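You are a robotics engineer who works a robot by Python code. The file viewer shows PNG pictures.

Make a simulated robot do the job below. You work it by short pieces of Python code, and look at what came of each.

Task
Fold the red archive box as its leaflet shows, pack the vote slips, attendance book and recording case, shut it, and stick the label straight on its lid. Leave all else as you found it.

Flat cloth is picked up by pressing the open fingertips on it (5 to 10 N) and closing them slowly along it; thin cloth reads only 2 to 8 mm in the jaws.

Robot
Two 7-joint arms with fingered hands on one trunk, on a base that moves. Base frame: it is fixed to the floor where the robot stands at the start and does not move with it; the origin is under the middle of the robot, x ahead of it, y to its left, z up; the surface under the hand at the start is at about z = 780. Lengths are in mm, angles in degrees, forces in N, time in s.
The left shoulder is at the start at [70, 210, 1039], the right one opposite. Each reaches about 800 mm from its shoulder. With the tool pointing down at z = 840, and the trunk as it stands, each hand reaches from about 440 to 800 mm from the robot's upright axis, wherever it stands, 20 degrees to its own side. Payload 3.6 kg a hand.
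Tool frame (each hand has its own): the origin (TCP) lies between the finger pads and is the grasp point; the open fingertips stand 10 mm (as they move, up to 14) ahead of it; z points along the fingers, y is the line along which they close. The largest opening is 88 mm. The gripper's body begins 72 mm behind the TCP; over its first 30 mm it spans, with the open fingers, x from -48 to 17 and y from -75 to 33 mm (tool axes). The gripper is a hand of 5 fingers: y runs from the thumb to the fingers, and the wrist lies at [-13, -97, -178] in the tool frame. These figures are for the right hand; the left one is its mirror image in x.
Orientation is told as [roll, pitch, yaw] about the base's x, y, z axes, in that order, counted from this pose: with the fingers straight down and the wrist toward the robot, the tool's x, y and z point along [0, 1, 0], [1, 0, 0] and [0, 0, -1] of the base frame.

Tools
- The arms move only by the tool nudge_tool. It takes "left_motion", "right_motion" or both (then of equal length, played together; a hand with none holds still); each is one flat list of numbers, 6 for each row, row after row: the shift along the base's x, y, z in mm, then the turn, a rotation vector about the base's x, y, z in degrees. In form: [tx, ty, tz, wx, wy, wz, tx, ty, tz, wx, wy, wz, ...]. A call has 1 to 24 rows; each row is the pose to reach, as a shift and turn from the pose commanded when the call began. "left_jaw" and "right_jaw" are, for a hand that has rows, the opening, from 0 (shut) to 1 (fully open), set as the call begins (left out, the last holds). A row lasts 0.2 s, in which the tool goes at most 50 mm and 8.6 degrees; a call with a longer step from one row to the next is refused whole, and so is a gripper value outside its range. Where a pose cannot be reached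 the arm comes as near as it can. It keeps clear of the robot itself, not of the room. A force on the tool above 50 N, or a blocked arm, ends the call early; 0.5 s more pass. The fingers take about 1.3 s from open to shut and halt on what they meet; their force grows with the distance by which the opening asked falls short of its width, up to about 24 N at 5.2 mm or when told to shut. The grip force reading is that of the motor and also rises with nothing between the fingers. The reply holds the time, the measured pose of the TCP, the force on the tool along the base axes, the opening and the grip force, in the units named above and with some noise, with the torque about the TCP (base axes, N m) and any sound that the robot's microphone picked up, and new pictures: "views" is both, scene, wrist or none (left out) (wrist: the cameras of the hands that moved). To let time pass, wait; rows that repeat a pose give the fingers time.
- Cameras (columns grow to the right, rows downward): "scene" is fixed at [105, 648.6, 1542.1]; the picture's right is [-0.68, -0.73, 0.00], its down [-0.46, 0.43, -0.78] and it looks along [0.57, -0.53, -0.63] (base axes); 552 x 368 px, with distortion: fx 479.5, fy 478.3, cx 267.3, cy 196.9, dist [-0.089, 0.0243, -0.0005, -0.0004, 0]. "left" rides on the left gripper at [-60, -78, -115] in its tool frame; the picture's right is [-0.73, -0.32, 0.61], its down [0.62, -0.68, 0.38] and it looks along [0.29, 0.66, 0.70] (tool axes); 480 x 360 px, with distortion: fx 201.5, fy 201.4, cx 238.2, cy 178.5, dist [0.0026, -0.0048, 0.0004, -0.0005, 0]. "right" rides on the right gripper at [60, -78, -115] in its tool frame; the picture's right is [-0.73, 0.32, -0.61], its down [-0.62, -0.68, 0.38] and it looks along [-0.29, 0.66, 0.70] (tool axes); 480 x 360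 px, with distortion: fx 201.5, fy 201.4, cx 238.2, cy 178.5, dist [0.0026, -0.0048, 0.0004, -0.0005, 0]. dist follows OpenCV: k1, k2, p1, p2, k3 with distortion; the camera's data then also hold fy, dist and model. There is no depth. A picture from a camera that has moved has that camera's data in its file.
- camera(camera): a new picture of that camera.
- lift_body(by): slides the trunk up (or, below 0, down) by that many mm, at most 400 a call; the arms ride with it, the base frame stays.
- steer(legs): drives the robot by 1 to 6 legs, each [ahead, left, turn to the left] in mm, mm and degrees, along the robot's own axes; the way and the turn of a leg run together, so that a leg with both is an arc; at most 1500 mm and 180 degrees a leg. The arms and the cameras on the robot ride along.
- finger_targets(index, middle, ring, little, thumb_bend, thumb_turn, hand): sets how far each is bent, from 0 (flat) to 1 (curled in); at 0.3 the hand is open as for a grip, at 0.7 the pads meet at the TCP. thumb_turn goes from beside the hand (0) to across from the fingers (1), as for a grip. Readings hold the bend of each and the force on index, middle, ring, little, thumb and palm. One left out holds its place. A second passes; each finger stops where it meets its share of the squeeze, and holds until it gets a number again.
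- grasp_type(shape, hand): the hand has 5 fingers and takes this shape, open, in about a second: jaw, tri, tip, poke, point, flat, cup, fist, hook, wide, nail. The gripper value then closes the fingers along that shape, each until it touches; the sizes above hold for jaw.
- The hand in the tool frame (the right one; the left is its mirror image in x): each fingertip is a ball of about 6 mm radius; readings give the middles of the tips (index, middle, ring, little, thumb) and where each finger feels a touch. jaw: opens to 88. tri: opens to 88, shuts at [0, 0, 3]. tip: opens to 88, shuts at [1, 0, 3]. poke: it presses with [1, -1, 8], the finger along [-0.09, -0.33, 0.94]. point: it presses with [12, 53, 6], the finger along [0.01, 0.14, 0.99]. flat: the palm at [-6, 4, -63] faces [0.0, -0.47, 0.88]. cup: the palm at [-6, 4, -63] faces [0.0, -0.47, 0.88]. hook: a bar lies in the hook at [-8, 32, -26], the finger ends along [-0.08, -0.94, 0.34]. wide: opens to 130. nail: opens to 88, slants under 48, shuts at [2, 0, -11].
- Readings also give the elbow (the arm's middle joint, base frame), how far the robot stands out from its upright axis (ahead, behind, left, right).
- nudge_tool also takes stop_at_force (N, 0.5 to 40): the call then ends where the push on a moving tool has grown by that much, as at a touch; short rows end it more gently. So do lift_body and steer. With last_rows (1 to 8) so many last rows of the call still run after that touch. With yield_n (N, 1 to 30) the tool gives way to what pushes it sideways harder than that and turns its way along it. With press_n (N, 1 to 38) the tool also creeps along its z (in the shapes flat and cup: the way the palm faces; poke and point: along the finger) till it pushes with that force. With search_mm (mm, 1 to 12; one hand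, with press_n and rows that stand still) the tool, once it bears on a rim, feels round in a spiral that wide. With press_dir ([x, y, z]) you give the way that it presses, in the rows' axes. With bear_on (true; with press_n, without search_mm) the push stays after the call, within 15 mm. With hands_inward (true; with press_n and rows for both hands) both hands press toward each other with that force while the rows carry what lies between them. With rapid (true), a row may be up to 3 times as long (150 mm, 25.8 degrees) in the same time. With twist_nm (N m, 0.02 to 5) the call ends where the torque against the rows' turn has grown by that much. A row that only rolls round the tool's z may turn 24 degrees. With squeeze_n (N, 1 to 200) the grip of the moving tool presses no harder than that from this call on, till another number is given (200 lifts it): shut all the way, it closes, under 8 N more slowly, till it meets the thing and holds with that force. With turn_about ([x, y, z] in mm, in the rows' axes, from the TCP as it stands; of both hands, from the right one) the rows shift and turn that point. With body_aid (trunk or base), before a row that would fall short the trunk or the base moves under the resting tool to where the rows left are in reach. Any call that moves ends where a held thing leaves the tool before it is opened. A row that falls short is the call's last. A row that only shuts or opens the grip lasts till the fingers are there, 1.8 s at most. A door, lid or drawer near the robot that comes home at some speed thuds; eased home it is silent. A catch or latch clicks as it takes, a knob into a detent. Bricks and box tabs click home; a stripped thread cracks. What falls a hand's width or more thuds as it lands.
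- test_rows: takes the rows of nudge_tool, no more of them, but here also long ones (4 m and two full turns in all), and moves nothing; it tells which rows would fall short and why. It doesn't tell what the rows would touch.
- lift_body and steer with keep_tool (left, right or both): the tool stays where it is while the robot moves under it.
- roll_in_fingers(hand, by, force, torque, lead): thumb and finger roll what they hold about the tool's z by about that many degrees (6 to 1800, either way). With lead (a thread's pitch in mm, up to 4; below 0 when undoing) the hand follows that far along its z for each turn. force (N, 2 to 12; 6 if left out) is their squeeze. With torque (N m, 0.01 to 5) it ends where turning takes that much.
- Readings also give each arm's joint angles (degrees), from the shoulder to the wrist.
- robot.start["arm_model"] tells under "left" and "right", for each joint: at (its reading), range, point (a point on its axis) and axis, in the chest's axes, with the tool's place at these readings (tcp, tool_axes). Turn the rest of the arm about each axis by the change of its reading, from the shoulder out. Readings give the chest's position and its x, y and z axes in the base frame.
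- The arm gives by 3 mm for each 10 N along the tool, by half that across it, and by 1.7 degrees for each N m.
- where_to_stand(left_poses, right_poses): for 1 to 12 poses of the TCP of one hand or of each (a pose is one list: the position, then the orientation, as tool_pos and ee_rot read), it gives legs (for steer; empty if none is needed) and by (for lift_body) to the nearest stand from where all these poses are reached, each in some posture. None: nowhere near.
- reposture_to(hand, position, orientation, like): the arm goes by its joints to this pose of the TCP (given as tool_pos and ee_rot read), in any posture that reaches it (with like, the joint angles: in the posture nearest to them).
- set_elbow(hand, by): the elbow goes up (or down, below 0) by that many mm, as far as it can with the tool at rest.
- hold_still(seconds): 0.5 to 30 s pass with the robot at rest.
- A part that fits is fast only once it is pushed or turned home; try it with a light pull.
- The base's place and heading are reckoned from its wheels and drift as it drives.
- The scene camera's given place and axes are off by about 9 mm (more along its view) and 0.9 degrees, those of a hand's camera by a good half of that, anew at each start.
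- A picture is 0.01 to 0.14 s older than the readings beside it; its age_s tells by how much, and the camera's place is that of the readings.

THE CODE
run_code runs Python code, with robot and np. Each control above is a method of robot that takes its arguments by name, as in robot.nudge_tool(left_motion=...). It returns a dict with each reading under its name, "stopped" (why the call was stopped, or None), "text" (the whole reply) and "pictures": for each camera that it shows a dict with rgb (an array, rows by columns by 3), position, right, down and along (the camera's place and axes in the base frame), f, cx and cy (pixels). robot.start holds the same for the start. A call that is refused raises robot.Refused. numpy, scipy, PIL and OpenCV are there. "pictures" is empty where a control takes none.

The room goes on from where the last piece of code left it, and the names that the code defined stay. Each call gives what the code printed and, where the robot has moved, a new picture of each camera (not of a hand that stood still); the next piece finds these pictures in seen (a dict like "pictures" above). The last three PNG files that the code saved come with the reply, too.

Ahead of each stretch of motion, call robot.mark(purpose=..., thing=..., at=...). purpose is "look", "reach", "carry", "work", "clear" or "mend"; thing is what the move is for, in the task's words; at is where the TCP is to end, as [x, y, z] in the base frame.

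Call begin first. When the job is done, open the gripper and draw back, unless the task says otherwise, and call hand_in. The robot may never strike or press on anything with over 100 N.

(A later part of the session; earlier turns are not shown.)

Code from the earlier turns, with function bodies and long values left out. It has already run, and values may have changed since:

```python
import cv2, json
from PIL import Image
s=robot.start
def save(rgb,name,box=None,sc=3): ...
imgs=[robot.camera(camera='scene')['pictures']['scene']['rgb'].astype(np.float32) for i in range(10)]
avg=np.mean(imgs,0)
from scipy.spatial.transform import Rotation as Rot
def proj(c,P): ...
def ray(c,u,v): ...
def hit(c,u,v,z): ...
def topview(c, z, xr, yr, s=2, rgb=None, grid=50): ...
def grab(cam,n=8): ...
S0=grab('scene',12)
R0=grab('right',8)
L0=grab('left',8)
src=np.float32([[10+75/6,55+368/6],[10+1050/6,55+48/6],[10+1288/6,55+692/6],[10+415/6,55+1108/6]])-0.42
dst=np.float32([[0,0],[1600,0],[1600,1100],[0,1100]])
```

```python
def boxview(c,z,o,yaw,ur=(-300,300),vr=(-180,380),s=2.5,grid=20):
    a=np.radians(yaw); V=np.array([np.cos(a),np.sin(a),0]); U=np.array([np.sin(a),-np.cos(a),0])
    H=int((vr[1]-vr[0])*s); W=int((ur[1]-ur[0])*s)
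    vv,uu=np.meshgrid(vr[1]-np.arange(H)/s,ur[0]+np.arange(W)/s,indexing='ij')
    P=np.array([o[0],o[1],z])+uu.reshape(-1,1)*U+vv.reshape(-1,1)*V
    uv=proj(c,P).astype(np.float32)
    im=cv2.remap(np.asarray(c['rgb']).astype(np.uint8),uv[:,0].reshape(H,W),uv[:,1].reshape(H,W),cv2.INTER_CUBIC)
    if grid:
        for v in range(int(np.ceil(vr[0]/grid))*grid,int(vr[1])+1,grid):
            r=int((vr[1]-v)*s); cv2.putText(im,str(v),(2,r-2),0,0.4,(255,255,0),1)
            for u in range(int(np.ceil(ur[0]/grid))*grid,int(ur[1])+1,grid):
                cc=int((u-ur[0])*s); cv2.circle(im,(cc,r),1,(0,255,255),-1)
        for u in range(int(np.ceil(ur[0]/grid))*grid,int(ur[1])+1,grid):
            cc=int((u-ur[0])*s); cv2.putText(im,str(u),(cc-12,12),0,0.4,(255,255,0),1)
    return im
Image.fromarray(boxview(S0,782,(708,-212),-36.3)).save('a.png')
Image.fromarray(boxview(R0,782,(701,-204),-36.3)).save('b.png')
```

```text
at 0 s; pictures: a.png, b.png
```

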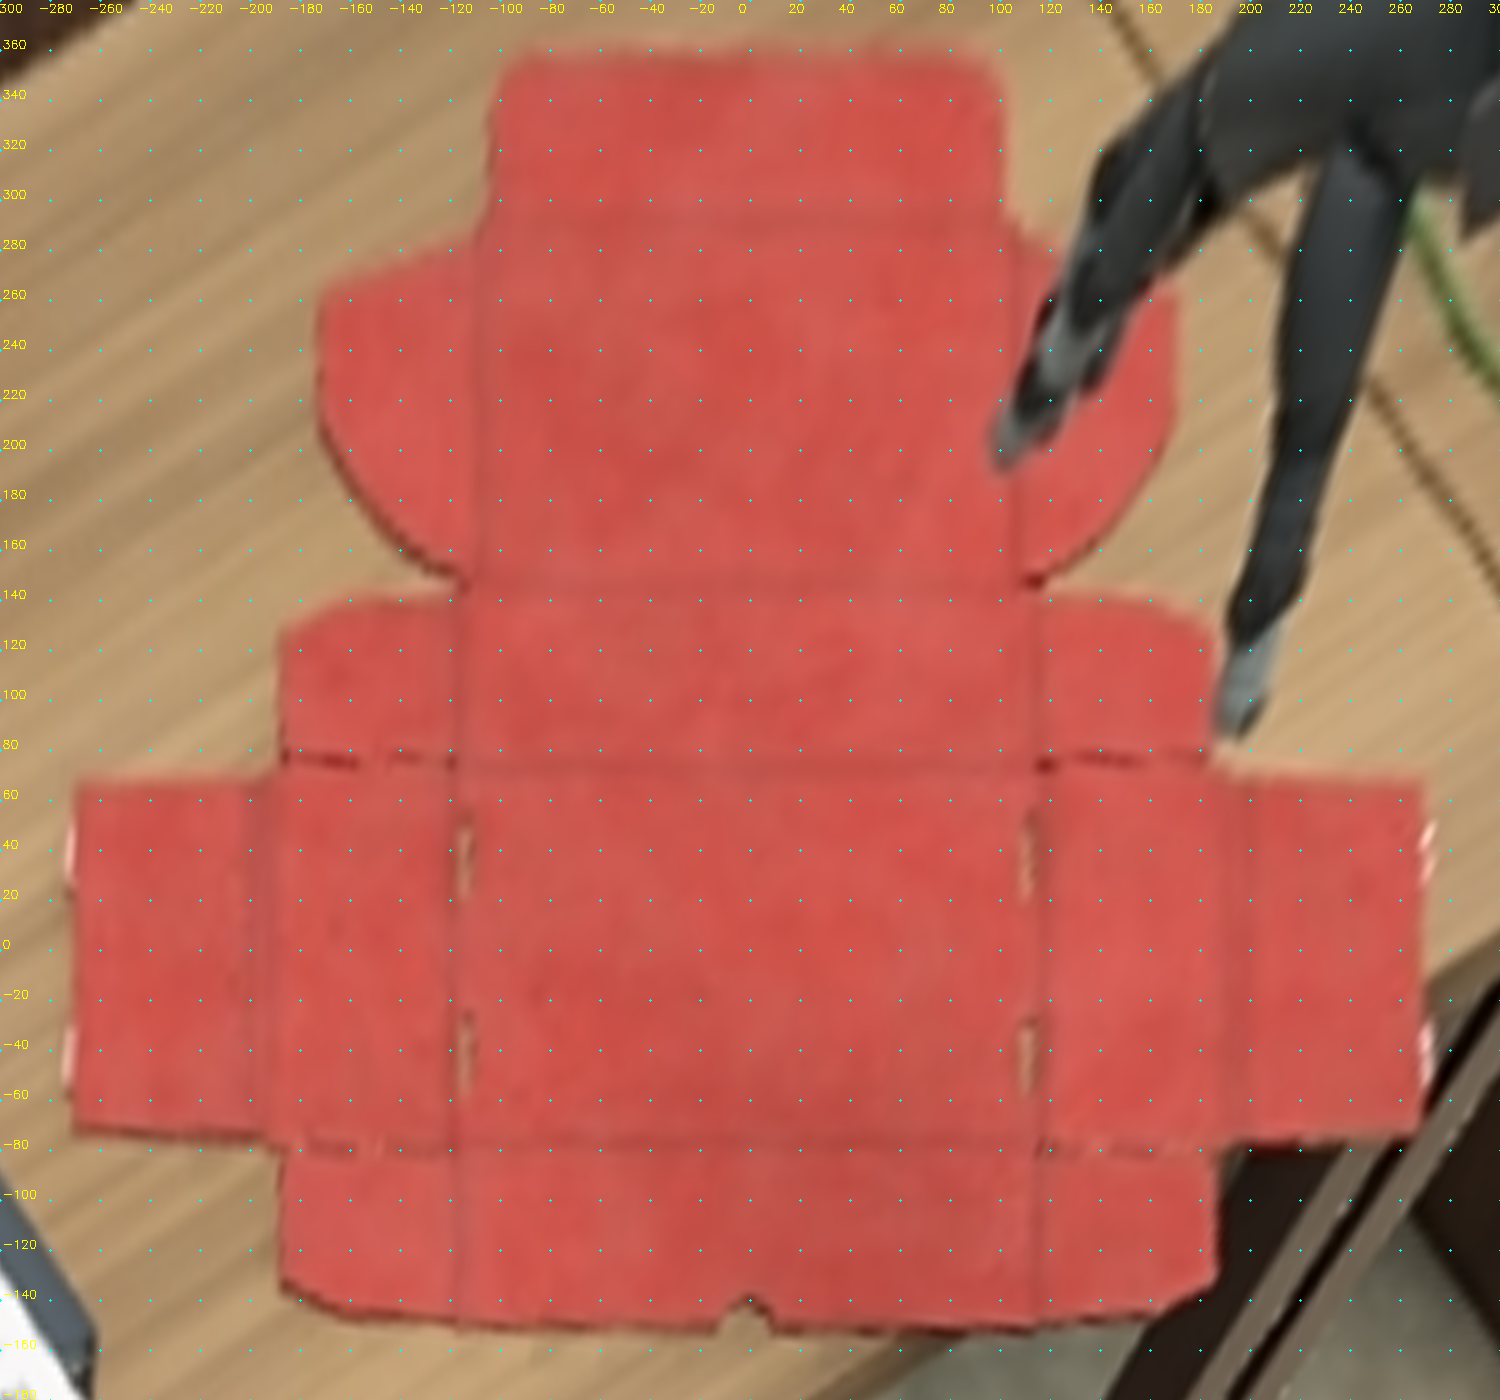

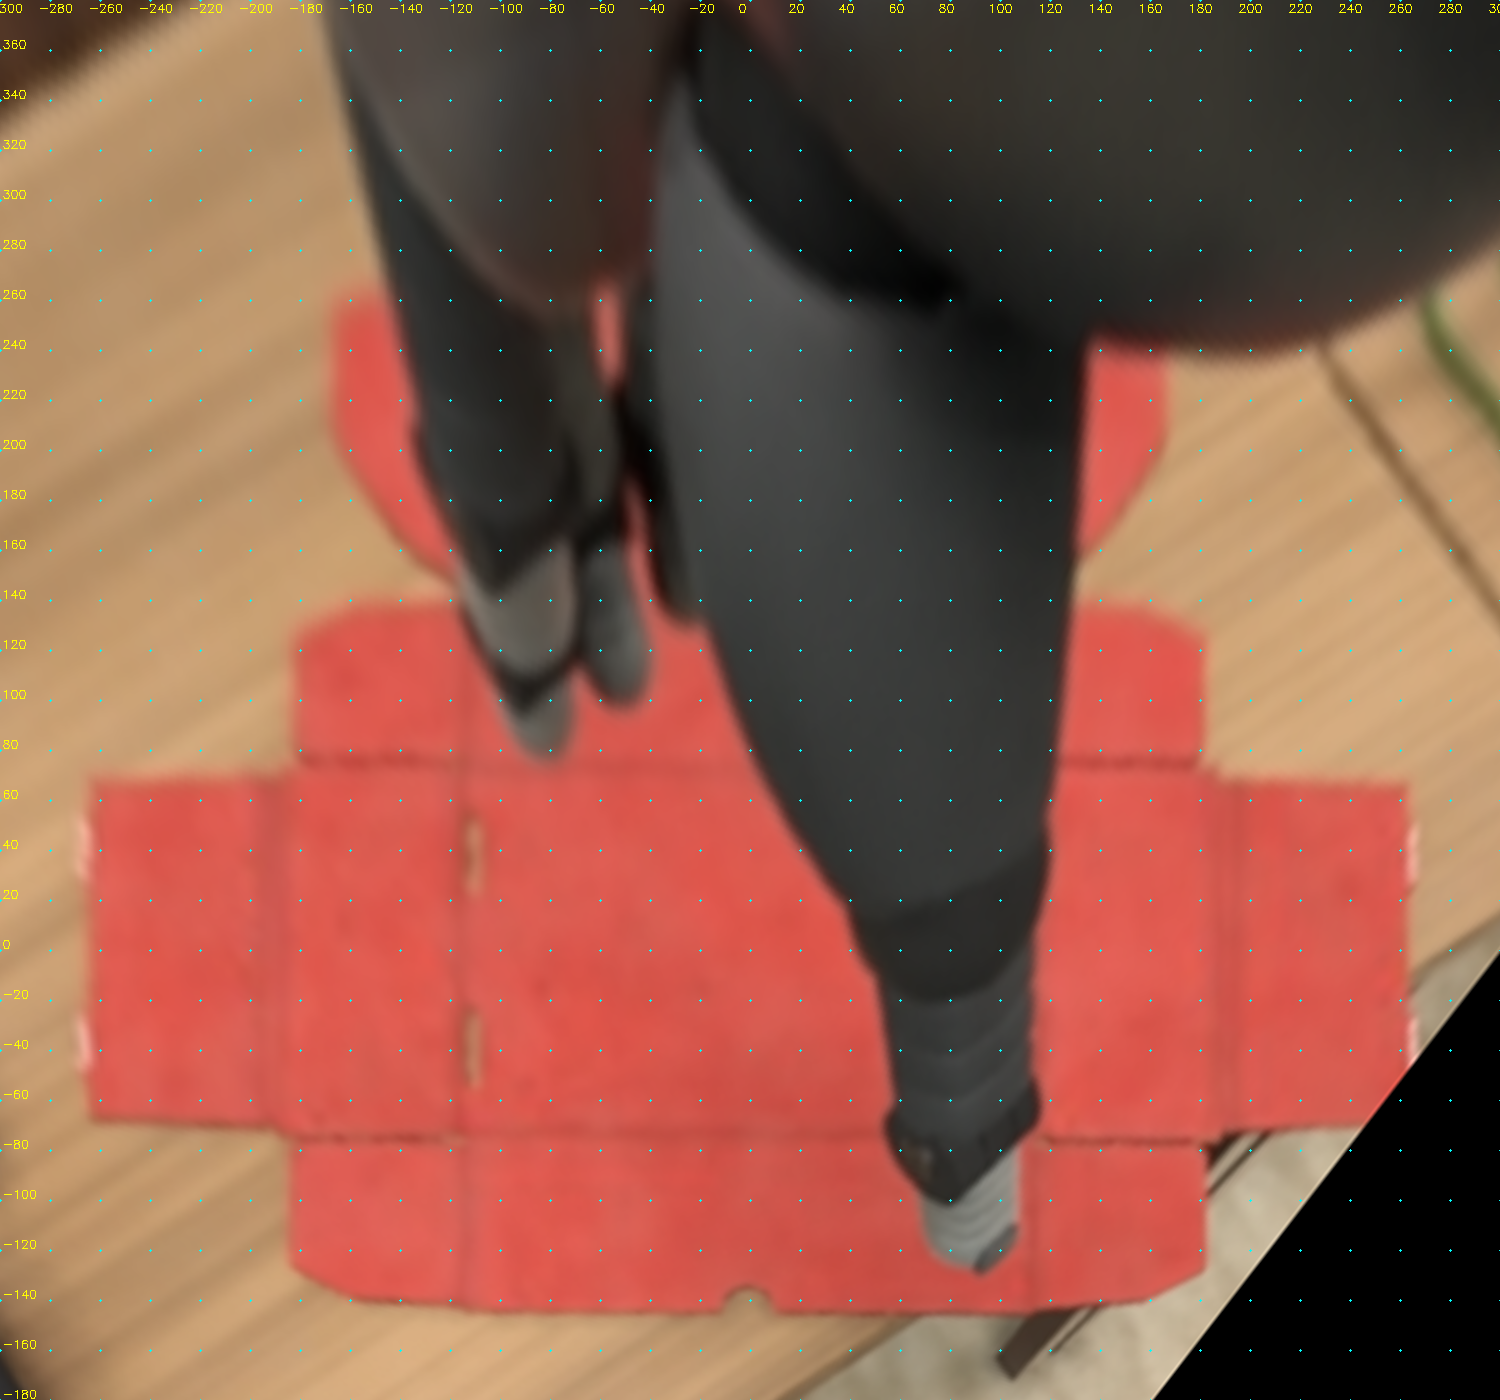

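```python
from scipy.optimize import least_squares
AM=robot.start['arm_model']
R00=np.array([[0,1,0],[1,0,0],[0,0,-1.]]).T
def rpy2R(r): return Rot.from_euler('xyz',r,degrees=True).as_matrix()@R00
def R2rpy(R): return Rot.from_matrix(R@R00.T).as_euler('xyz',degrees=True)
def ori(yaw=0,pitch=0,roll=0):
    # yaw about z; pitch>0: fingers swing up toward tool +y (wrist goes down); roll about the heading
    return (Rot.from_euler('z',yaw,degrees=True)*Rot.from_euler('y',-pitch,degrees=True)*Rot.from_euler('x',roll,degrees=True)).as_matrix()@R00
def rod(a,t):
    K=np.array([[0,-a[2],a[1]],[a[2],0,-a[0]],[-a[1],a[0],0]]); return np.eye(3)+np.sin(t)*K+(1-np.cos(t))*K@K
def fk(h,q):
    m=AM[h]; R=np.eye(3); t=np.zeros(3); pts=[]
    for i in range(7):
        a=np.array(m['axis'][i]); a/=np.linalg.norm(a); p=np.array(m['point'][i])
        pts.append(R@p+t)
        Ri=rod(a,np.radians(q[i]-m['at'][i])); t=t+R@(p-Ri@p); R=R@Ri
    return R@np.array(m['tcp'])+t, R@np.array(m['tool_axes']).T, pts
def ik(h,p,R,q0,w=0.02):
    rg=np.array(AM[h]['range']); mid=rg.mean(1); half=(rg[:,1]-rg[:,0])/2
    def f(q):
        pp,RR,_=fk(h,q)
        return np.r_[pp-p,200*Rot.from_matrix(RR@R.T).as_rotvec(),3*((q-mid)/half)**4,w*0.1*(q-q0)]
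    r=least_squares(f,np.clip(q0,rg[:,0]+1,rg[:,1]-1),bounds=(rg[:,0],rg[:,1]),max_nfev=60)
    return r.x,np.linalg.norm(r.fun[:6]),np.min(np.minimum(r.x-rg[:,0],rg[:,1]-r.x))
qL=np.array(AM['left']['at']); qR=np.array(AM['right']['at'])
BY=-230
poses=[('left',(704,-208,791),ori(-36)),('left',(550,BY+30,791),ori(0)),('left',(590,BY+40,791),ori(-50)),
('right',(750,BY-180,790),ori(70,12)),('right',(620,BY-180,870),ori(100,12)),('right',(455,BY-170,760),ori(70,12)),('right',(600,BY-110,815),ori(90)),('right',(600,BY-110,950),ori(90)),
('left',(600,BY+110,815),ori(-90)),('right',(680,BY-150,950),ori(30)),('right',(680,BY,1060),ori(20,30))]
for bx in (60,130,200):
  for dz in (0,100,200):
    out=[]
    for h,p,R in poses:
        q,e,mg=ik(h,np.array(p)-np.array([bx,BY,1038.5+dz]),R,qL if h=='left' else qR)
        out.append(f"{e:.0f}/{mg:.0f}")
    print(bx,dz,out)
for h,p,R in poses:
    q,e,mg=ik(h,np.array(p)-np.array([130,BY,1138.5]),R,qL if h=='left' else qR); print(h,p,q.round(),(fk(h,q)[2][3]+[130,BY,1138]).round())
```

```text
60 0 ['0/31', '0/16', '0/31', '2/0', '39/0', '25/0', '87/0', '117/0', '0/20', '0/8', '0/31']
60 100 ['0/36', '0/14', '0/35', '19/2', '30/0', '0/1', '38/0', '94/0', '0/24', '0/12', '0/18']
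60 200 ['0/29', '0/15', '0/40', '48/4', '13/0', '0/14', '22/0', '77/0', '0/26', '0/16', '0/1']
130 0 ['0/30', '0/14', '0/26', '6/0', '133/0', '21/0', '68/0', '100/0', '0/25', '0/20', '0/24']
130 100 ['0/33', '0/9', '0/32', '0/1', '51/0', '0/5', '51/0', '75/0', '0/29', '0/26', '0/16']
130 200 ['0/40', '0/7', '0/38', '3/5', '29/0', '0/11', '19/0', '56/0', '0/32', '0/31', '4/0']
200 0 ['0/27', '0/4', '0/11', '19/0', '124/0', '40/0', '49/0', '73/0', '0/24', '0/22', '0/16']
200 100 ['0/29', '0/5', '0/20', '0/0', '101/0', '0/4', '31/0', '57/0', '0/30', '0/21', '0/11']
200 200 ['0/35', '0/13', '0/34', '0/6', '42/0', '0/4', '14/0', '37/0', '0/35', '0/25', '5/0']
left (704, -208, 791) [ 66.  26. -86.  84.  51. -48.  31.] [ 461.   90. 1022.]
left (550, -200, 791) [  95.   16. -130.  120.   36.  -72.  126.] [ 500.   41. 1146.]
left (590, -190, 791) [ 61.  40. -87. 110.  47. -49.  28.] [ 419.  156. 1017.]
right (750, -410, 790) [  90.   26. -146.   52. -160.  -44. -110.] [ 482. -560. 1117.]
right (620, -410, 870) [ 103.   38. -147.   78. -164.  -58. -127.] [ 448. -619. 1171.]
right (455, -400, 760) [  90.   68. -142.  125. -148.    1. -158.] [ 329. -720. 1114.]
right (600, -340, 815) [ 109.   32. -147.  111. -114.    4. -172.] [ 458. -593. 1203.]
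right (600, -340, 950) [ 131.   35. -147.  124. -101.   10. -172.] [ 409. -606. 1291.]
left (600, -120, 815) [ 68.  47. -87.  97. 102. -52. -51.] [ 414.  182. 1055.]
right (680, -380, 950) [  99.   50. -104.  107. -106.   49. -146.] [ 414. -660. 1167.]
right (680, -230, 1060) [ 111.   32. -108.  119. -148.   60.  -87.] [ 458. -580. 1228.]
at 0 s; pictures: none, as the robot has not moved
```

```python
rng=np.random.default_rng(0)
def allik(h,p,R,n=14):
    rg=np.array(AM[h]['range']); out=[]
    for i in range(n):
        q,e,mg=ik(h,p,R,rng.uniform(rg[:,0],rg[:,1])*0.8,w=0)
        if e<2 and not any(np.abs(q-o[0]).max()<25 for o in out): out.append((q,e,mg))
    return out
C=np.array([130,BY,1138.5])
for h,p,R in [('right',(600,BY-110,815),ori(90)),('left',(600,BY+110,815),ori(-90)),('right',(600,BY-110,815),ori(0)),('left',(600,BY+110,815),ori(0))]:
    print(h,R2rpy(R).round())
    for q,e,mg in allik(h,np.array(p)-C,R): print('  ',q.round(),round(mg),(fk(h,q)[2][3]+C).round())
print(fk('right',qL)[0],fk('left',qL)[0])
```

```text
right [ 0.  0. 90.]
   [ 74.  46. -95.  97. -74.  48. 129.] 33 [ 421. -643. 1073.]
   [ 69.  46. -87.  97. 102. -52. -50.] 29 [ 415. -644. 1055.]
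left [  0.   0. -90.]
   [ 68.  47. -87.  97. 102. -52. -51.] 29 [ 414.  182. 1056.]
   [ 74.  47. -95.  97. -74.  48. 128.] 33 [ 420.  182. 1074.]
right [0. 0. 0.]
   [  89.   38. -118.  120.   34.  -68.  102.] 13 [ 454. -612. 1120.]
   [  92.   37. -122.  120. -146.   67.  -76.] 14 [ 458. -606. 1132.]
left [0. 0. 0.]
   [  88.   39. -118.  120.   33.  -68.  101.] 13 [ 452.  152. 1119.]
   [  91.   38. -121.  120. -146.   66.  -76.] 15 [ 457.  147. 1131.]
[ 362.92579104 -560.17069873 -130.78077238] [ 362.9  557.9 -129.2]
at 0 s; pictures: none, as the robot has not moved
```

```python
qN=np.array([70,40,-90,100,70,-55,30.])
poses=[('left',(704,-208,791),ori(-36)),('left',(550,BY+30,791),ori(0)),('left',(590,BY+40,791),ori(-50)),
('right',(750,BY-180,790),ori(70,12)),('right',(620,BY-180,870),ori(100,12)),('right',(455,BY-170,760),ori(70,12)),('right',(600,BY-110,815),ori(90)),('right',(600,BY-110,950),ori(90)),
('left',(600,BY+110,815),ori(-90)),('right',(680,BY-150,950),ori(30)),('right',(680,BY,1060),ori(20,30))]
for bx in (60,130,200):
  for dz in (0,100,200):
    out=[]
    for h,p,R in poses:
        q,e,mg=ik(h,np.array(p)-np.array([bx,BY,1038.5+dz]),R,qN)
        out.append(f"{e:.0f}/{mg:.0f}")
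    print(bx,dz,out)
for h,p,R in poses:
    q,e,mg=ik(h,np.array(p)-np.array([130,BY,1138.5]),R,qN); print(h,p,q.round(),(fk(h,q)[2][3]+[130,BY,1138]).round())
print(robot.start['text'])
import inspect
print([m for m in dir(robot) if not m.startswith('_')])
```

```text
60 0 ['0/31', '0/16', '0/31', '2/9', '0/4', '0/20', '0/20', '0/13', '0/20', '0/24', '0/27']
60 100 ['0/36', '0/14', '0/35', '19/9', '0/7', '0/31', '0/24', '0/19', '0/24', '0/29', '0/26']
60 200 ['0/29', '0/15', '0/40', '48/9', '0/7', '0/44', '0/26', '0/23', '0/26', '0/33', '0/26']
130 0 ['0/30', '0/14', '0/26', '0/23', '0/11', '0/6', '0/25', '0/17', '0/25', '0/23', '0/23']
130 100 ['0/33', '0/9', '0/32', '0/24', '0/15', '0/19', '0/29', '0/23', '0/29', '0/27', '0/20']
130 200 ['0/40', '0/7', '0/38', '3/11', '0/17', '0/37', '0/32', '0/28', '0/32', '0/31', '0/17']
200 0 ['0/27', '0/4', '0/11', '0/29', '0/15', '18/0', '0/24', '0/19', '0/24', '0/21', '0/16']
200 100 ['0/29', '0/5', '0/20', '0/31', '0/20', '0/10', '0/30', '0/23', '0/30', '0/20', '0/11']
200 200 ['0/35', '0/0', '0/34', '0/30', '0/23', '0/29', '0/35', '0/27', '0/35', '0/25', '0/7']
left (704, -208, 791) [ 66.  26. -86.  84.  51. -48.  31.] [ 461.   90. 1023.]
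left (550, -200, 791) [  95.   16. -130.  120.   36.  -72.  126.] [ 500.   40. 1146.]
left (590, -190, 791) [ 61.  40. -87. 110.  47. -49.  28.] [ 420.  156. 1018.]
right (750, -410, 790) [ 58.  33. -64.  52. 112. -57. -73.] [ 435. -588. 1006.]
right (620, -410, 870) [ 74.  53. -88.  85. 131. -66. -83.] [ 400. -668. 1082.]
right (455, -400, 760) [ 15.  73. -56. 125.  82. -25. -40.] [ 243. -727. 1032.]
right (600, -340, 815) [ 69.  46. -87.  97. 102. -52. -50.] [ 415. -644. 1055.]
right (600, -340, 950) [ 92.  50. -94. 104. 115. -58. -43.] [ 419. -656. 1142.]
left (600, -120, 815) [ 68.  47. -87.  97. 102. -52. -51.] [ 414.  182. 1055.]
right (680, -380, 950) [ 93.  51. -95. 107.  72. -54.  32.] [ 413. -662. 1145.]
right (680, -230, 1060) [ 108.   32. -105.  119.   32.  -61.   91.] [ 460. -582. 1217.]
clock: 0.0
left_tool_pos: [366.6, 560.2, 906.4]
left_ee_rot: [0.0, 0.2, 0.0]
left_ft_force: [-0.7, -1.0, -0.2]
left_torque: [-0.01, 0.01, 0.03]
left_gripper_width: 87.6
left_finger_force: 0.0
left_shape: jaw
left_bend: [0.3, 0.3, 0.3, 0.3, 0.3, 0.97]
left_finger forces: [0.1, 0.0, 0.0, 0.1, 0.0, 0.1]
left_fingertips: [[-4.8, 48.8, 1.7], [8.6, 50.1, 2.7], [22.3, 50.1, -0.5], [35.1, 49.0, -16.1], [0.7, -49.7, 0.7]]
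left_joint angles: [72.5, 112.9, -70.9, 103.9, 102.9, -54.5, -9.6]
left_elbow: [-15.8, 506.0, 1078.5]
right_tool_pos: [556.1, -121.0, 1004.9]
right_ee_rot: [-0.1, 0.0, 0.0]
right_ft_force: [0.8, 0.4, -0.4]
right_torque: [-0.02, -0.01, 0.06]
right_gripper_width: 87.6
right_finger_force: 0.0
right_shape: jaw
right_bend: [0.3, 0.3, 0.3, 0.3, 0.3, 0.97]
right_finger forces: [0.0, 0.0, 0.0, 0.0, 0.1, 0.0]
right_fingertips: [[5.1, 48.5, 1.8], [-9.0, 49.9, 4.2], [-23.2, 49.5, 0.1], [-36.5, 48.7, -16.3], [-0.3, -50.7, 1.0]]
right_joint angles: [112.9, 39.2, -93.0, 102.6, -103.5, 80.8, -115.2]
right_elbow: [306.9, -382.6, 1137.2]
trunk travel left (down, up): [-575.0, 365.0]
robot x, y, heading: [-1.4, 0.1, -0.1]
stands out: [619.0, 267.0, 614.0, 444.0]
chest position: [3.3, 2.1, 1038.5]
chest axes: [[1.0, 0.0, -0.0019], [0.0, 1.0, -0.0012], [0.0019, 0.0012, 1.0]]
['Refused', 'start']
at 0 s; pictures: none, as the robot has not moved
```

```python
ST={'r':robot.start}
LOG=[]
def upd(r):
    if 'left_tool_pos' in r: ST['r']=r
    return r
def pose(h):
    r=ST['r']; return np.array(r[h+'_tool_pos'],float), rpy2R(r[h+'_ee_rot'])
def tips(h):
    p,R=pose(h); return p+np.array(ST['r'][h+'_fingertips'])@R.T
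def show(r=None,hs=('left','right')):
    r=r or ST['r']
    print('t',r.get('clock'),'stopped:',r.get('stopped'))
    for h in hs:
        print(' ',h,r[h+'_tool_pos'],r[h+'_ee_rot'],'F',r[h+'_ft_force'],'w',r[h+'_gripper_width'],'ff',r[h+'_finger forces'],'q',np.round(r[h+'_joint angles']).tolist())
    known=('clock','left_','right_','trunk travel','robot x','stands out','chest ')
    for l in r['text'].split('\n'):
        if l.strip() and not l.startswith(known): print('  >',l)
print(proj(S0,tips('right')))
CAL=[(tips('right')[0],(368.8,133.8)),(tips('right')[4],(408.4,151.6))]
robot.mark(purpose='reach',thing='red archive box',at=[704,-208,800])
r=upd(robot.lift_body(by=130)); show()
r=upd(robot.steer(legs=[[130,-225,0]])); print(r['text'])
```

```text
[[370.55052305 133.8819632 ]
 [373.86734365 132.29433499]
 [378.21713909 128.48378547]
 [383.23220682 120.0362849 ]
 [410.76250753 151.4084021 ]]
t 2.3 stopped: None
  left [365.6, 560.2, 1036.4] [-0.1, 0.2, 0.0] F [-0.1, -0.2, -0.3] w 87.6 ff [0.1, 0.0, 0.1, 0.1, 0.1, 0.0] q [72.0, 113.0, -71.0, 104.0, 103.0, -55.0, -10.0]
  right [555.7, -121.1, 1135.7] [-0.1, 0.1, 0.0] F [0.0, -0.3, -0.4] w 87.6 ff [0.1, 0.1, 0.0, 0.0, 0.1, 0.0] q [113.0, 39.0, -93.0, 102.0, -103.0, 81.0, -115.0]
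clock: 4.3
left_tool_pos: [494.6, 339.9, 1036.5]
left_ee_rot: [-0.3, 0.0, -0.3]
left_ft_force: [0.2, 0.6, 0.3]
left_torque: [-0.02, -0.02, 0.0]
left_gripper_width: 87.6
left_finger_force: 0.2
left_shape: jaw
left_bend: [0.3, 0.3, 0.3, 0.3, 0.3, 0.97]
left_finger forces: [0.1, 0.0, 0.0, 0.1, 0.0, 0.0]
left_fingertips: [[-4.8, 48.8, 1.7], [8.6, 50.1, 2.7], [22.3, 50.1, -0.5], [35.1, 49.0, -16.1], [0.7, -49.7, 0.7]]
left_joint angles: [72.3, 113.0, -70.6, 103.9, 103.2, -54.7, -9.7]
left_elbow: [111.2, 281.1, 1208.2]
right_tool_pos: [681.5, -341.0, 1136.3]
right_ee_rot: [-0.2, 0.0, -0.2]
right_ft_force: [0.5, -0.4, -0.1]
right_torque: [-0.04, 0.02, 0.04]
right_gripper_width: 87.6
right_finger_force: 0.1
right_shape: jaw
right_bend: [0.3, 0.3, 0.3, 0.3, 0.3, 0.97]
right_finger forces: [0.1, 0.1, 0.0, 0.0, 0.0, 0.0]
right_fingertips: [[5.1, 48.5, 1.8], [-9.0, 49.9, 4.2], [-23.2, 49.5, 0.1], [-36.5, 48.7, -16.3], [-0.3, -50.7, 1.0]]
right_joint angles: [113.1, 39.1, -93.0, 102.5, -103.3, 81.0, -115.3]
right_elbow: [433.1, -604.1, 1269.1]
trunk travel left (down, up): [-704.0, 236.0]
robot x, y, heading: [131.4, -220.8, -0.1]
stands out: [618.0, 267.0, 617.0, 442.0]
chest position: [129.9, -218.8, 1167.5]
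chest axes: [[1.0, -0.0038, -0.0008], [0.0038, 1.0, -0.003], [0.0008, 0.003, 1.0]]
at 4 s; pictures: scene, right, left
```

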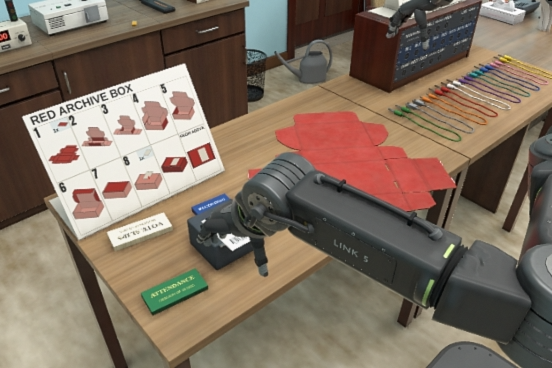

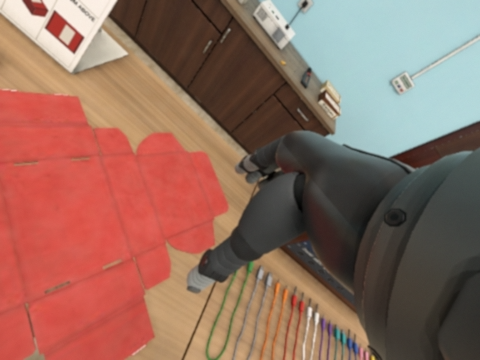

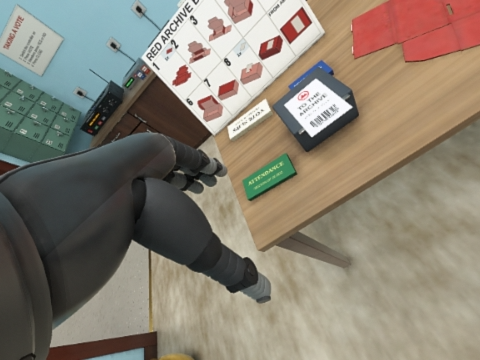

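```python
S1=grab('scene',8); R1=grab('right',8); L1=grab('left',8)
print('cabinet',hit(S0,390,91,780),hit(S0,350,72,780),hit(S0,470,55,780))
print(proj(S1,tips('right')),proj(S1,tips('left')))
Image.fromarray(topview(R1,782,(450,1150),(-750,100),1.6)).save('a.png')
Image.fromarray(topview(L1,782,(450,1150),(-300,550),1.6)).save('b.png')
a=cv2.resize(S1['rgb'][190:290,185:285],None,fx=8,fy=8,interpolation=cv2.INTER_CUBIC); b=cv2.resize(S1['rgb'][0:100,370:470],None,fx=8,fy=8,interpolation=cv2.INTER_CUBIC)
Image.fromarray(np.hstack([a,b])).save('c.png')
```

```text
cabinet [ 944.4934118  -718.33515433  780.        ] [1142.41764175 -736.87814246  780.        ] [  919.46900593 -1251.35889652   780.        ]
[[391.87132847  34.86048299]
 [394.6717525   34.31181108]
 [398.46798916  31.37078346]
 [402.95331028  23.64079824]
 [428.79538959  45.81451897]] [[223.67089152 235.42598695]
 [216.28553026 239.57085011]
 [208.92758348 242.33087232]
 [201.55082269 239.26609075]
 [264.06457144 272.19383654]]
at 4 s; pictures: a.png, b.png, c.png
```

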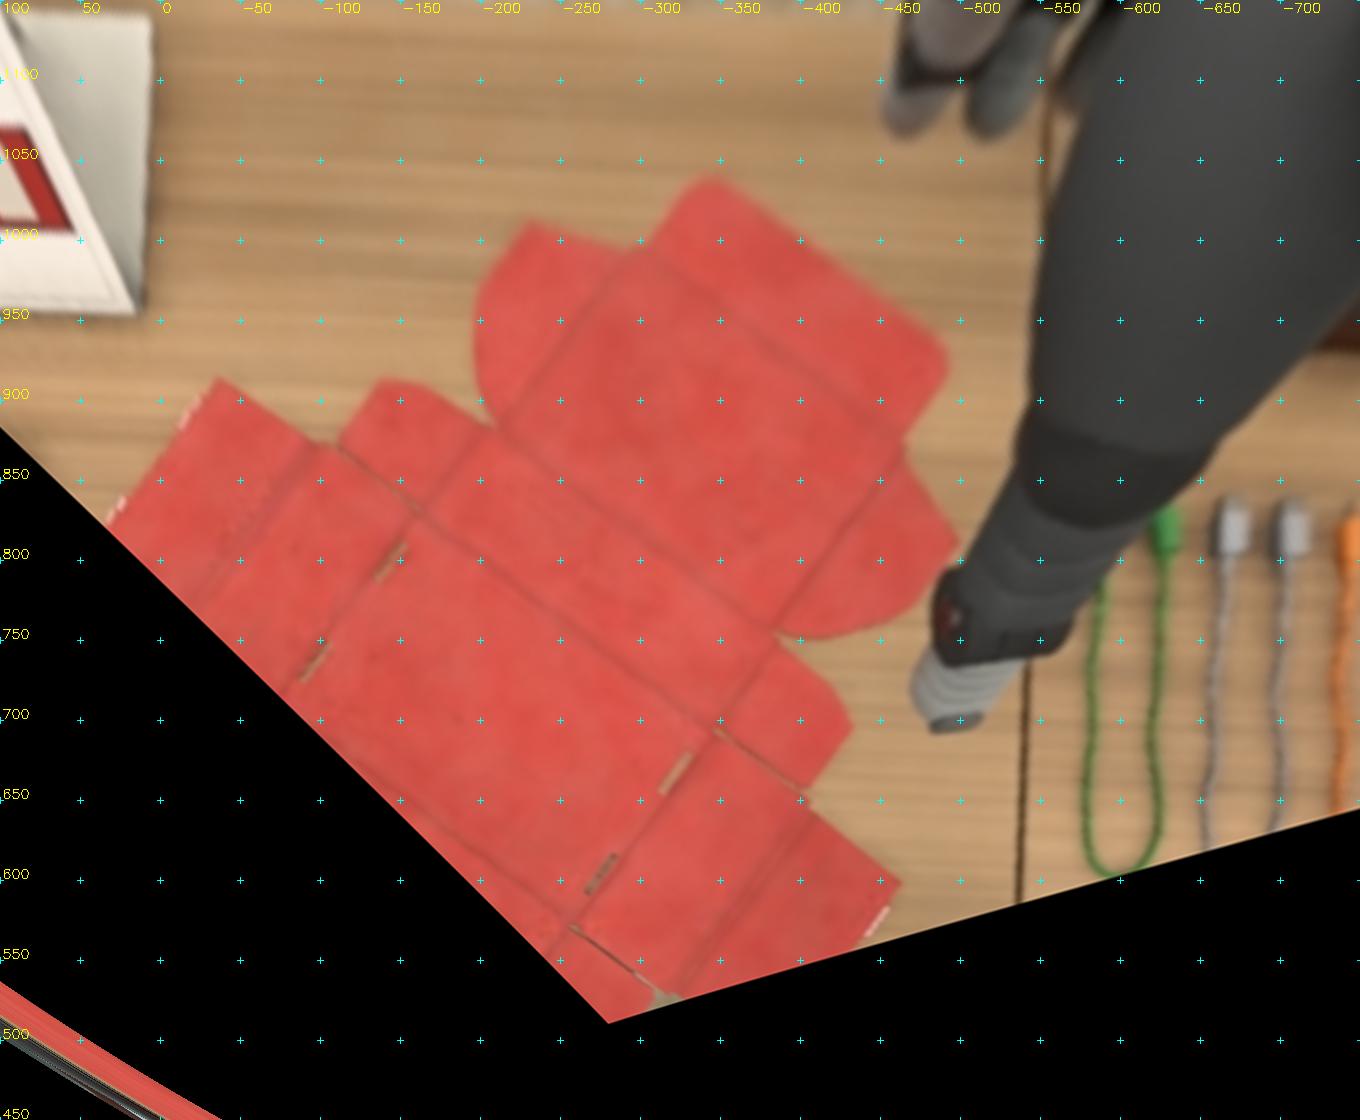

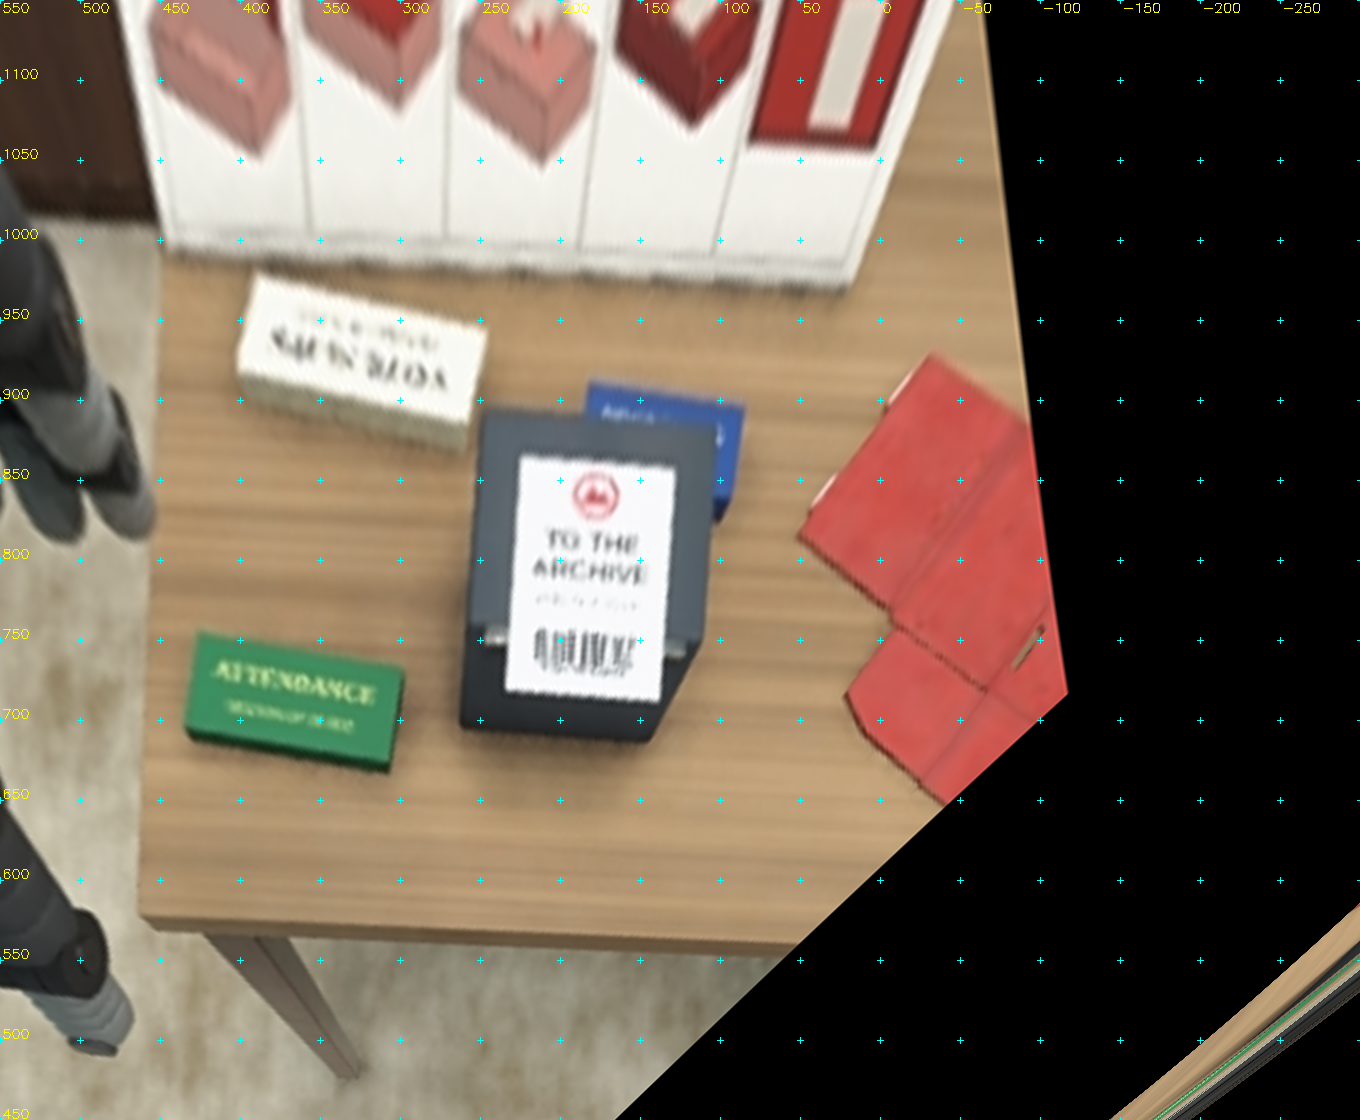

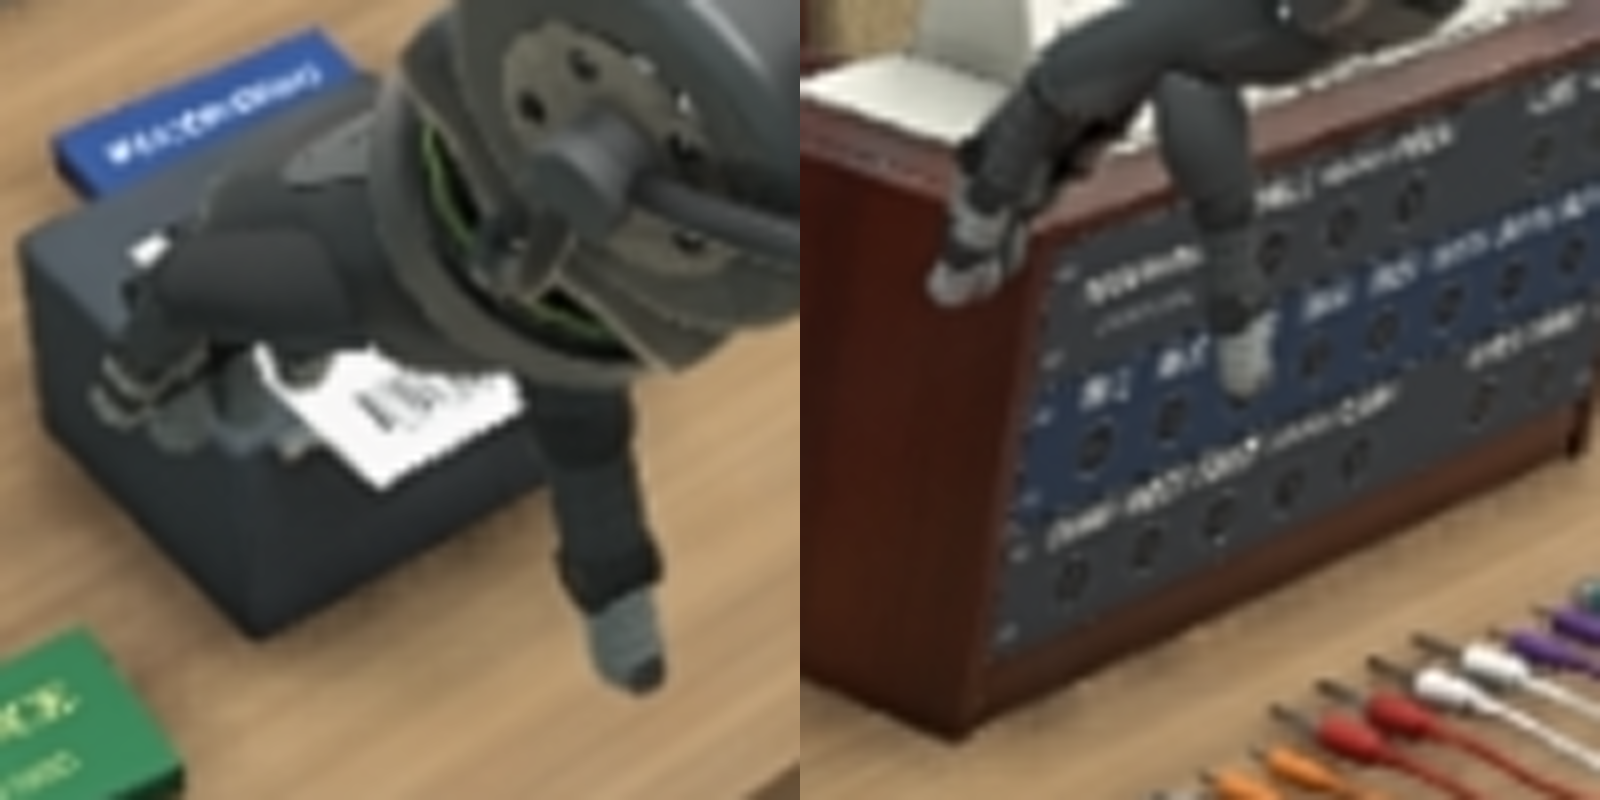

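```python
from scipy.interpolate import PchipInterpolator
def curve(h,wps,step=38,astep=6.5,start=None):
    p0,R0_=start if start is not None else pose(h)
    X=[np.zeros(6)]
    Rprev=R0_
    for p,R in wps:
        R=Rprev if R is None else R; Rprev=R
        X.append(np.r_[np.array(p,float)-p0,Rot.from_matrix(R@R0_.T).as_rotvec(degrees=True)])
    X=np.array(X); d=np.diff(X,axis=0)
    c=np.maximum(np.maximum(np.linalg.norm(d[:,:3],axis=1)/step,np.linalg.norm(d[:,3:],axis=1)/astep),1e-3)
    T=np.r_[0,np.cumsum(c)]
    return (PchipInterpolator(T/T[-1],X) if len(X)>2 else (lambda s:np.outer(s,X[1]))),T[-1]
def okrows(r):
    r=np.vstack([np.zeros(6),r])
    a=(Rot.from_rotvec(r[1:,3:],degrees=True)*Rot.from_rotvec(r[:-1,3:],degrees=True).inv()).magnitude()
    return np.linalg.norm(np.diff(r[:,:3],axis=0),axis=1).max()<49 and np.degrees(a).max()<8.4
def mkrows(L=None,Rr=None,n=None,step=38,astep=6.5,hold=0,ease=0.35,starts={}):
    cs={h:curve(h,w,step,astep,starts.get(h)) for h,w in (('left',L),('right',Rr)) if w is not None}
    n=n or max(1,int(np.ceil(max(c[1] for c in cs.values()))))
    while True:
        s=np.arange(1,n+1)/n; s=(1-ease)*s+ease*(0.5-0.5*np.cos(np.pi*s))
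        rows={h:c[0](s) for h,c in cs.items()}
        if all(okrows(r) for r in rows.values()): break
        n+=1
    return {h:np.vstack([r]+[r[-1:]]*hold) for h,r in rows.items()}
def rel(rows,base):
    out=rows.copy(); out[:,:3]-=base[:3]
    out[:,3:]=(Rot.from_rotvec(rows[:,3:],degrees=True)*Rot.from_rotvec(base[3:],degrees=True).inv()).as_rotvec(degrees=True); return out
def play(rows,test=False,quiet=False,**kw):
    N=len(next(iter(rows.values())))
    if test:
        idx=np.unique(np.linspace(0,N-1,min(N,24)).round().astype(int))
        r=robot.test_rows(**{h+'_motion':v[idx].round(2).ravel().tolist() for h,v in rows.items()}); print(N,'rows;',r['text']); return r
    k=int(np.ceil(N/24)); cuts=np.linspace(0,N,k+1).round().astype(int)
    for a,b in zip(cuts[:-1],cuts[1:]):
        args={h+'_motion':(v[a:b] if a==0 else rel(v[a:b],v[a-1])).round(2).ravel().tolist() for h,v in rows.items()}
        r=upd(robot.nudge_tool(**args,**kw))
        if r['stopped']: break
    if not quiet: show(r,tuple(rows.keys()))
    return r
def go(L=None,Rr=None,n=None,step=38,astep=6.5,hold=0,ease=0.35,test=False,**kw):
    return play(mkrows(L,Rr,n,step,astep,hold,ease),test=test,**kw)
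def frame(o,yaw):
    a=np.radians(yaw); V=np.array([np.cos(a),np.sin(a),0]); U=np.array([np.sin(a),-np.cos(a),0])
    return lambda u,v,z=0: np.array(o,float)+u*U+v*V+np.array([0,0,z])
B0=frame((703,-211,782),-36.3)
tgt=np.array([730,-520,930.])
q,e,mg=ik('right',tgt-np.array(ST['r']['chest position']),ori(60,5),qN); print(q.round(),e,mg)
robot.mark(purpose='reach',thing='back wall of the red archive box',at=tgt.tolist())
r=upd(robot.reposture_to(hand='right',position=tgt.tolist(),orientation=R2rpy(ori(60,5)).tolist(),like=q.tolist())); show()
robot.mark(purpose='reach',thing='base panel of the red archive box',at=B0(-15,-10,10).tolist())
go(L=[((600,60,980),ori(-20)),(B0(-15,-10,45),ori(-36.3))],test=True)
go(L=[((600,60,980),ori(-20)),(B0(-15,-10,45),ori(-36.3))])
```

```text
[ 76.  54. -79.  68. 117. -59. -57.] 0.025963883373463698 21.657737453862474
t 9.1 stopped: None
  left [497.2, 336.4, 1036.1] [-0.2, 0.1, -0.3] F [0.3, -0.7, -0.1] w 87.6 ff [0.0, 0.0, 0.1, 0.0, 0.0, 0.0] q [73.0, 113.0, -71.0, 104.0, 103.0, -55.0, -10.0]
  right [730.0, -519.7, 929.5] [0.1, -4.9, 60.0] F [0.3, -0.2, 0.3] w 87.5 ff [0.0, 0.0, 0.0, 0.0, 0.0, 0.0] q [72.0, 54.0, -73.0, 69.0, 113.0, -62.0, -56.0]
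17 rows; every row is in reach
left fingertips at the last pose, as now bent (base frame): [[739.0, -226.0, 827.0], [748.0, -216.0, 826.0], [756.0, -204.0, 829.0], [762.0, -193.0, 845.0], [662.0, -164.0, 828.0]]
t 13.9 stopped: None
  left [702.0, -191.4, 829.8] [0.1, 0.0, -36.1] F [-0.7, -0.1, -0.2] w 87.8 ff [0.0, 0.0, 0.1, 0.0, 0.1, 0.0] q [61.0, 28.0, -78.0, 88.0, 48.0, -53.0, 28.0]
  > left joints allow a turn about the tool's z of: [80.0, -110.0]
at 14 s; pictures: scene, right, left
```

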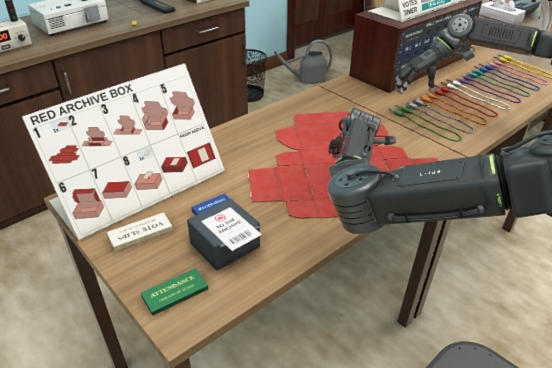

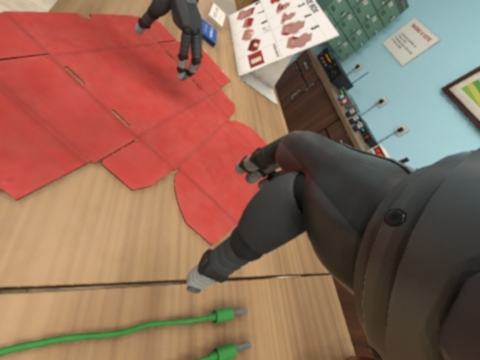

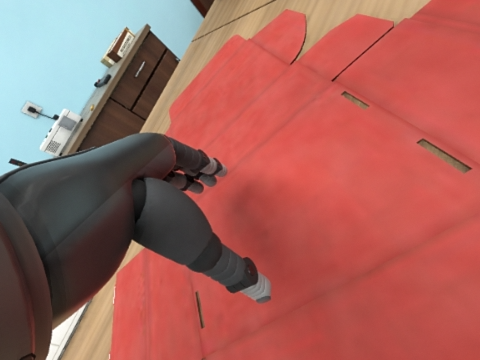

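```python
S2=grab('scene',6); R2=grab('right',8); L2=grab('left',8); TP2={h:tips(h) for h in ('left','right')}
Image.fromarray(boxview(L2,782,(703,-211),-36.3,ur=(-200,300),vr=(-160,300),s=3)).save('a.png')
Image.fromarray(boxview(R2,782,(703,-211),-36.3,ur=(-200,300),vr=(-160,300),s=3)).save('b.png')
Image.fromarray(boxview(R1,782,(703,-211),-36.3,ur=(-280,280),vr=(-100,380),s=2.6)).save('c.png')
```

```text
at 14 s; pictures: a.png, b.png, c.png
```

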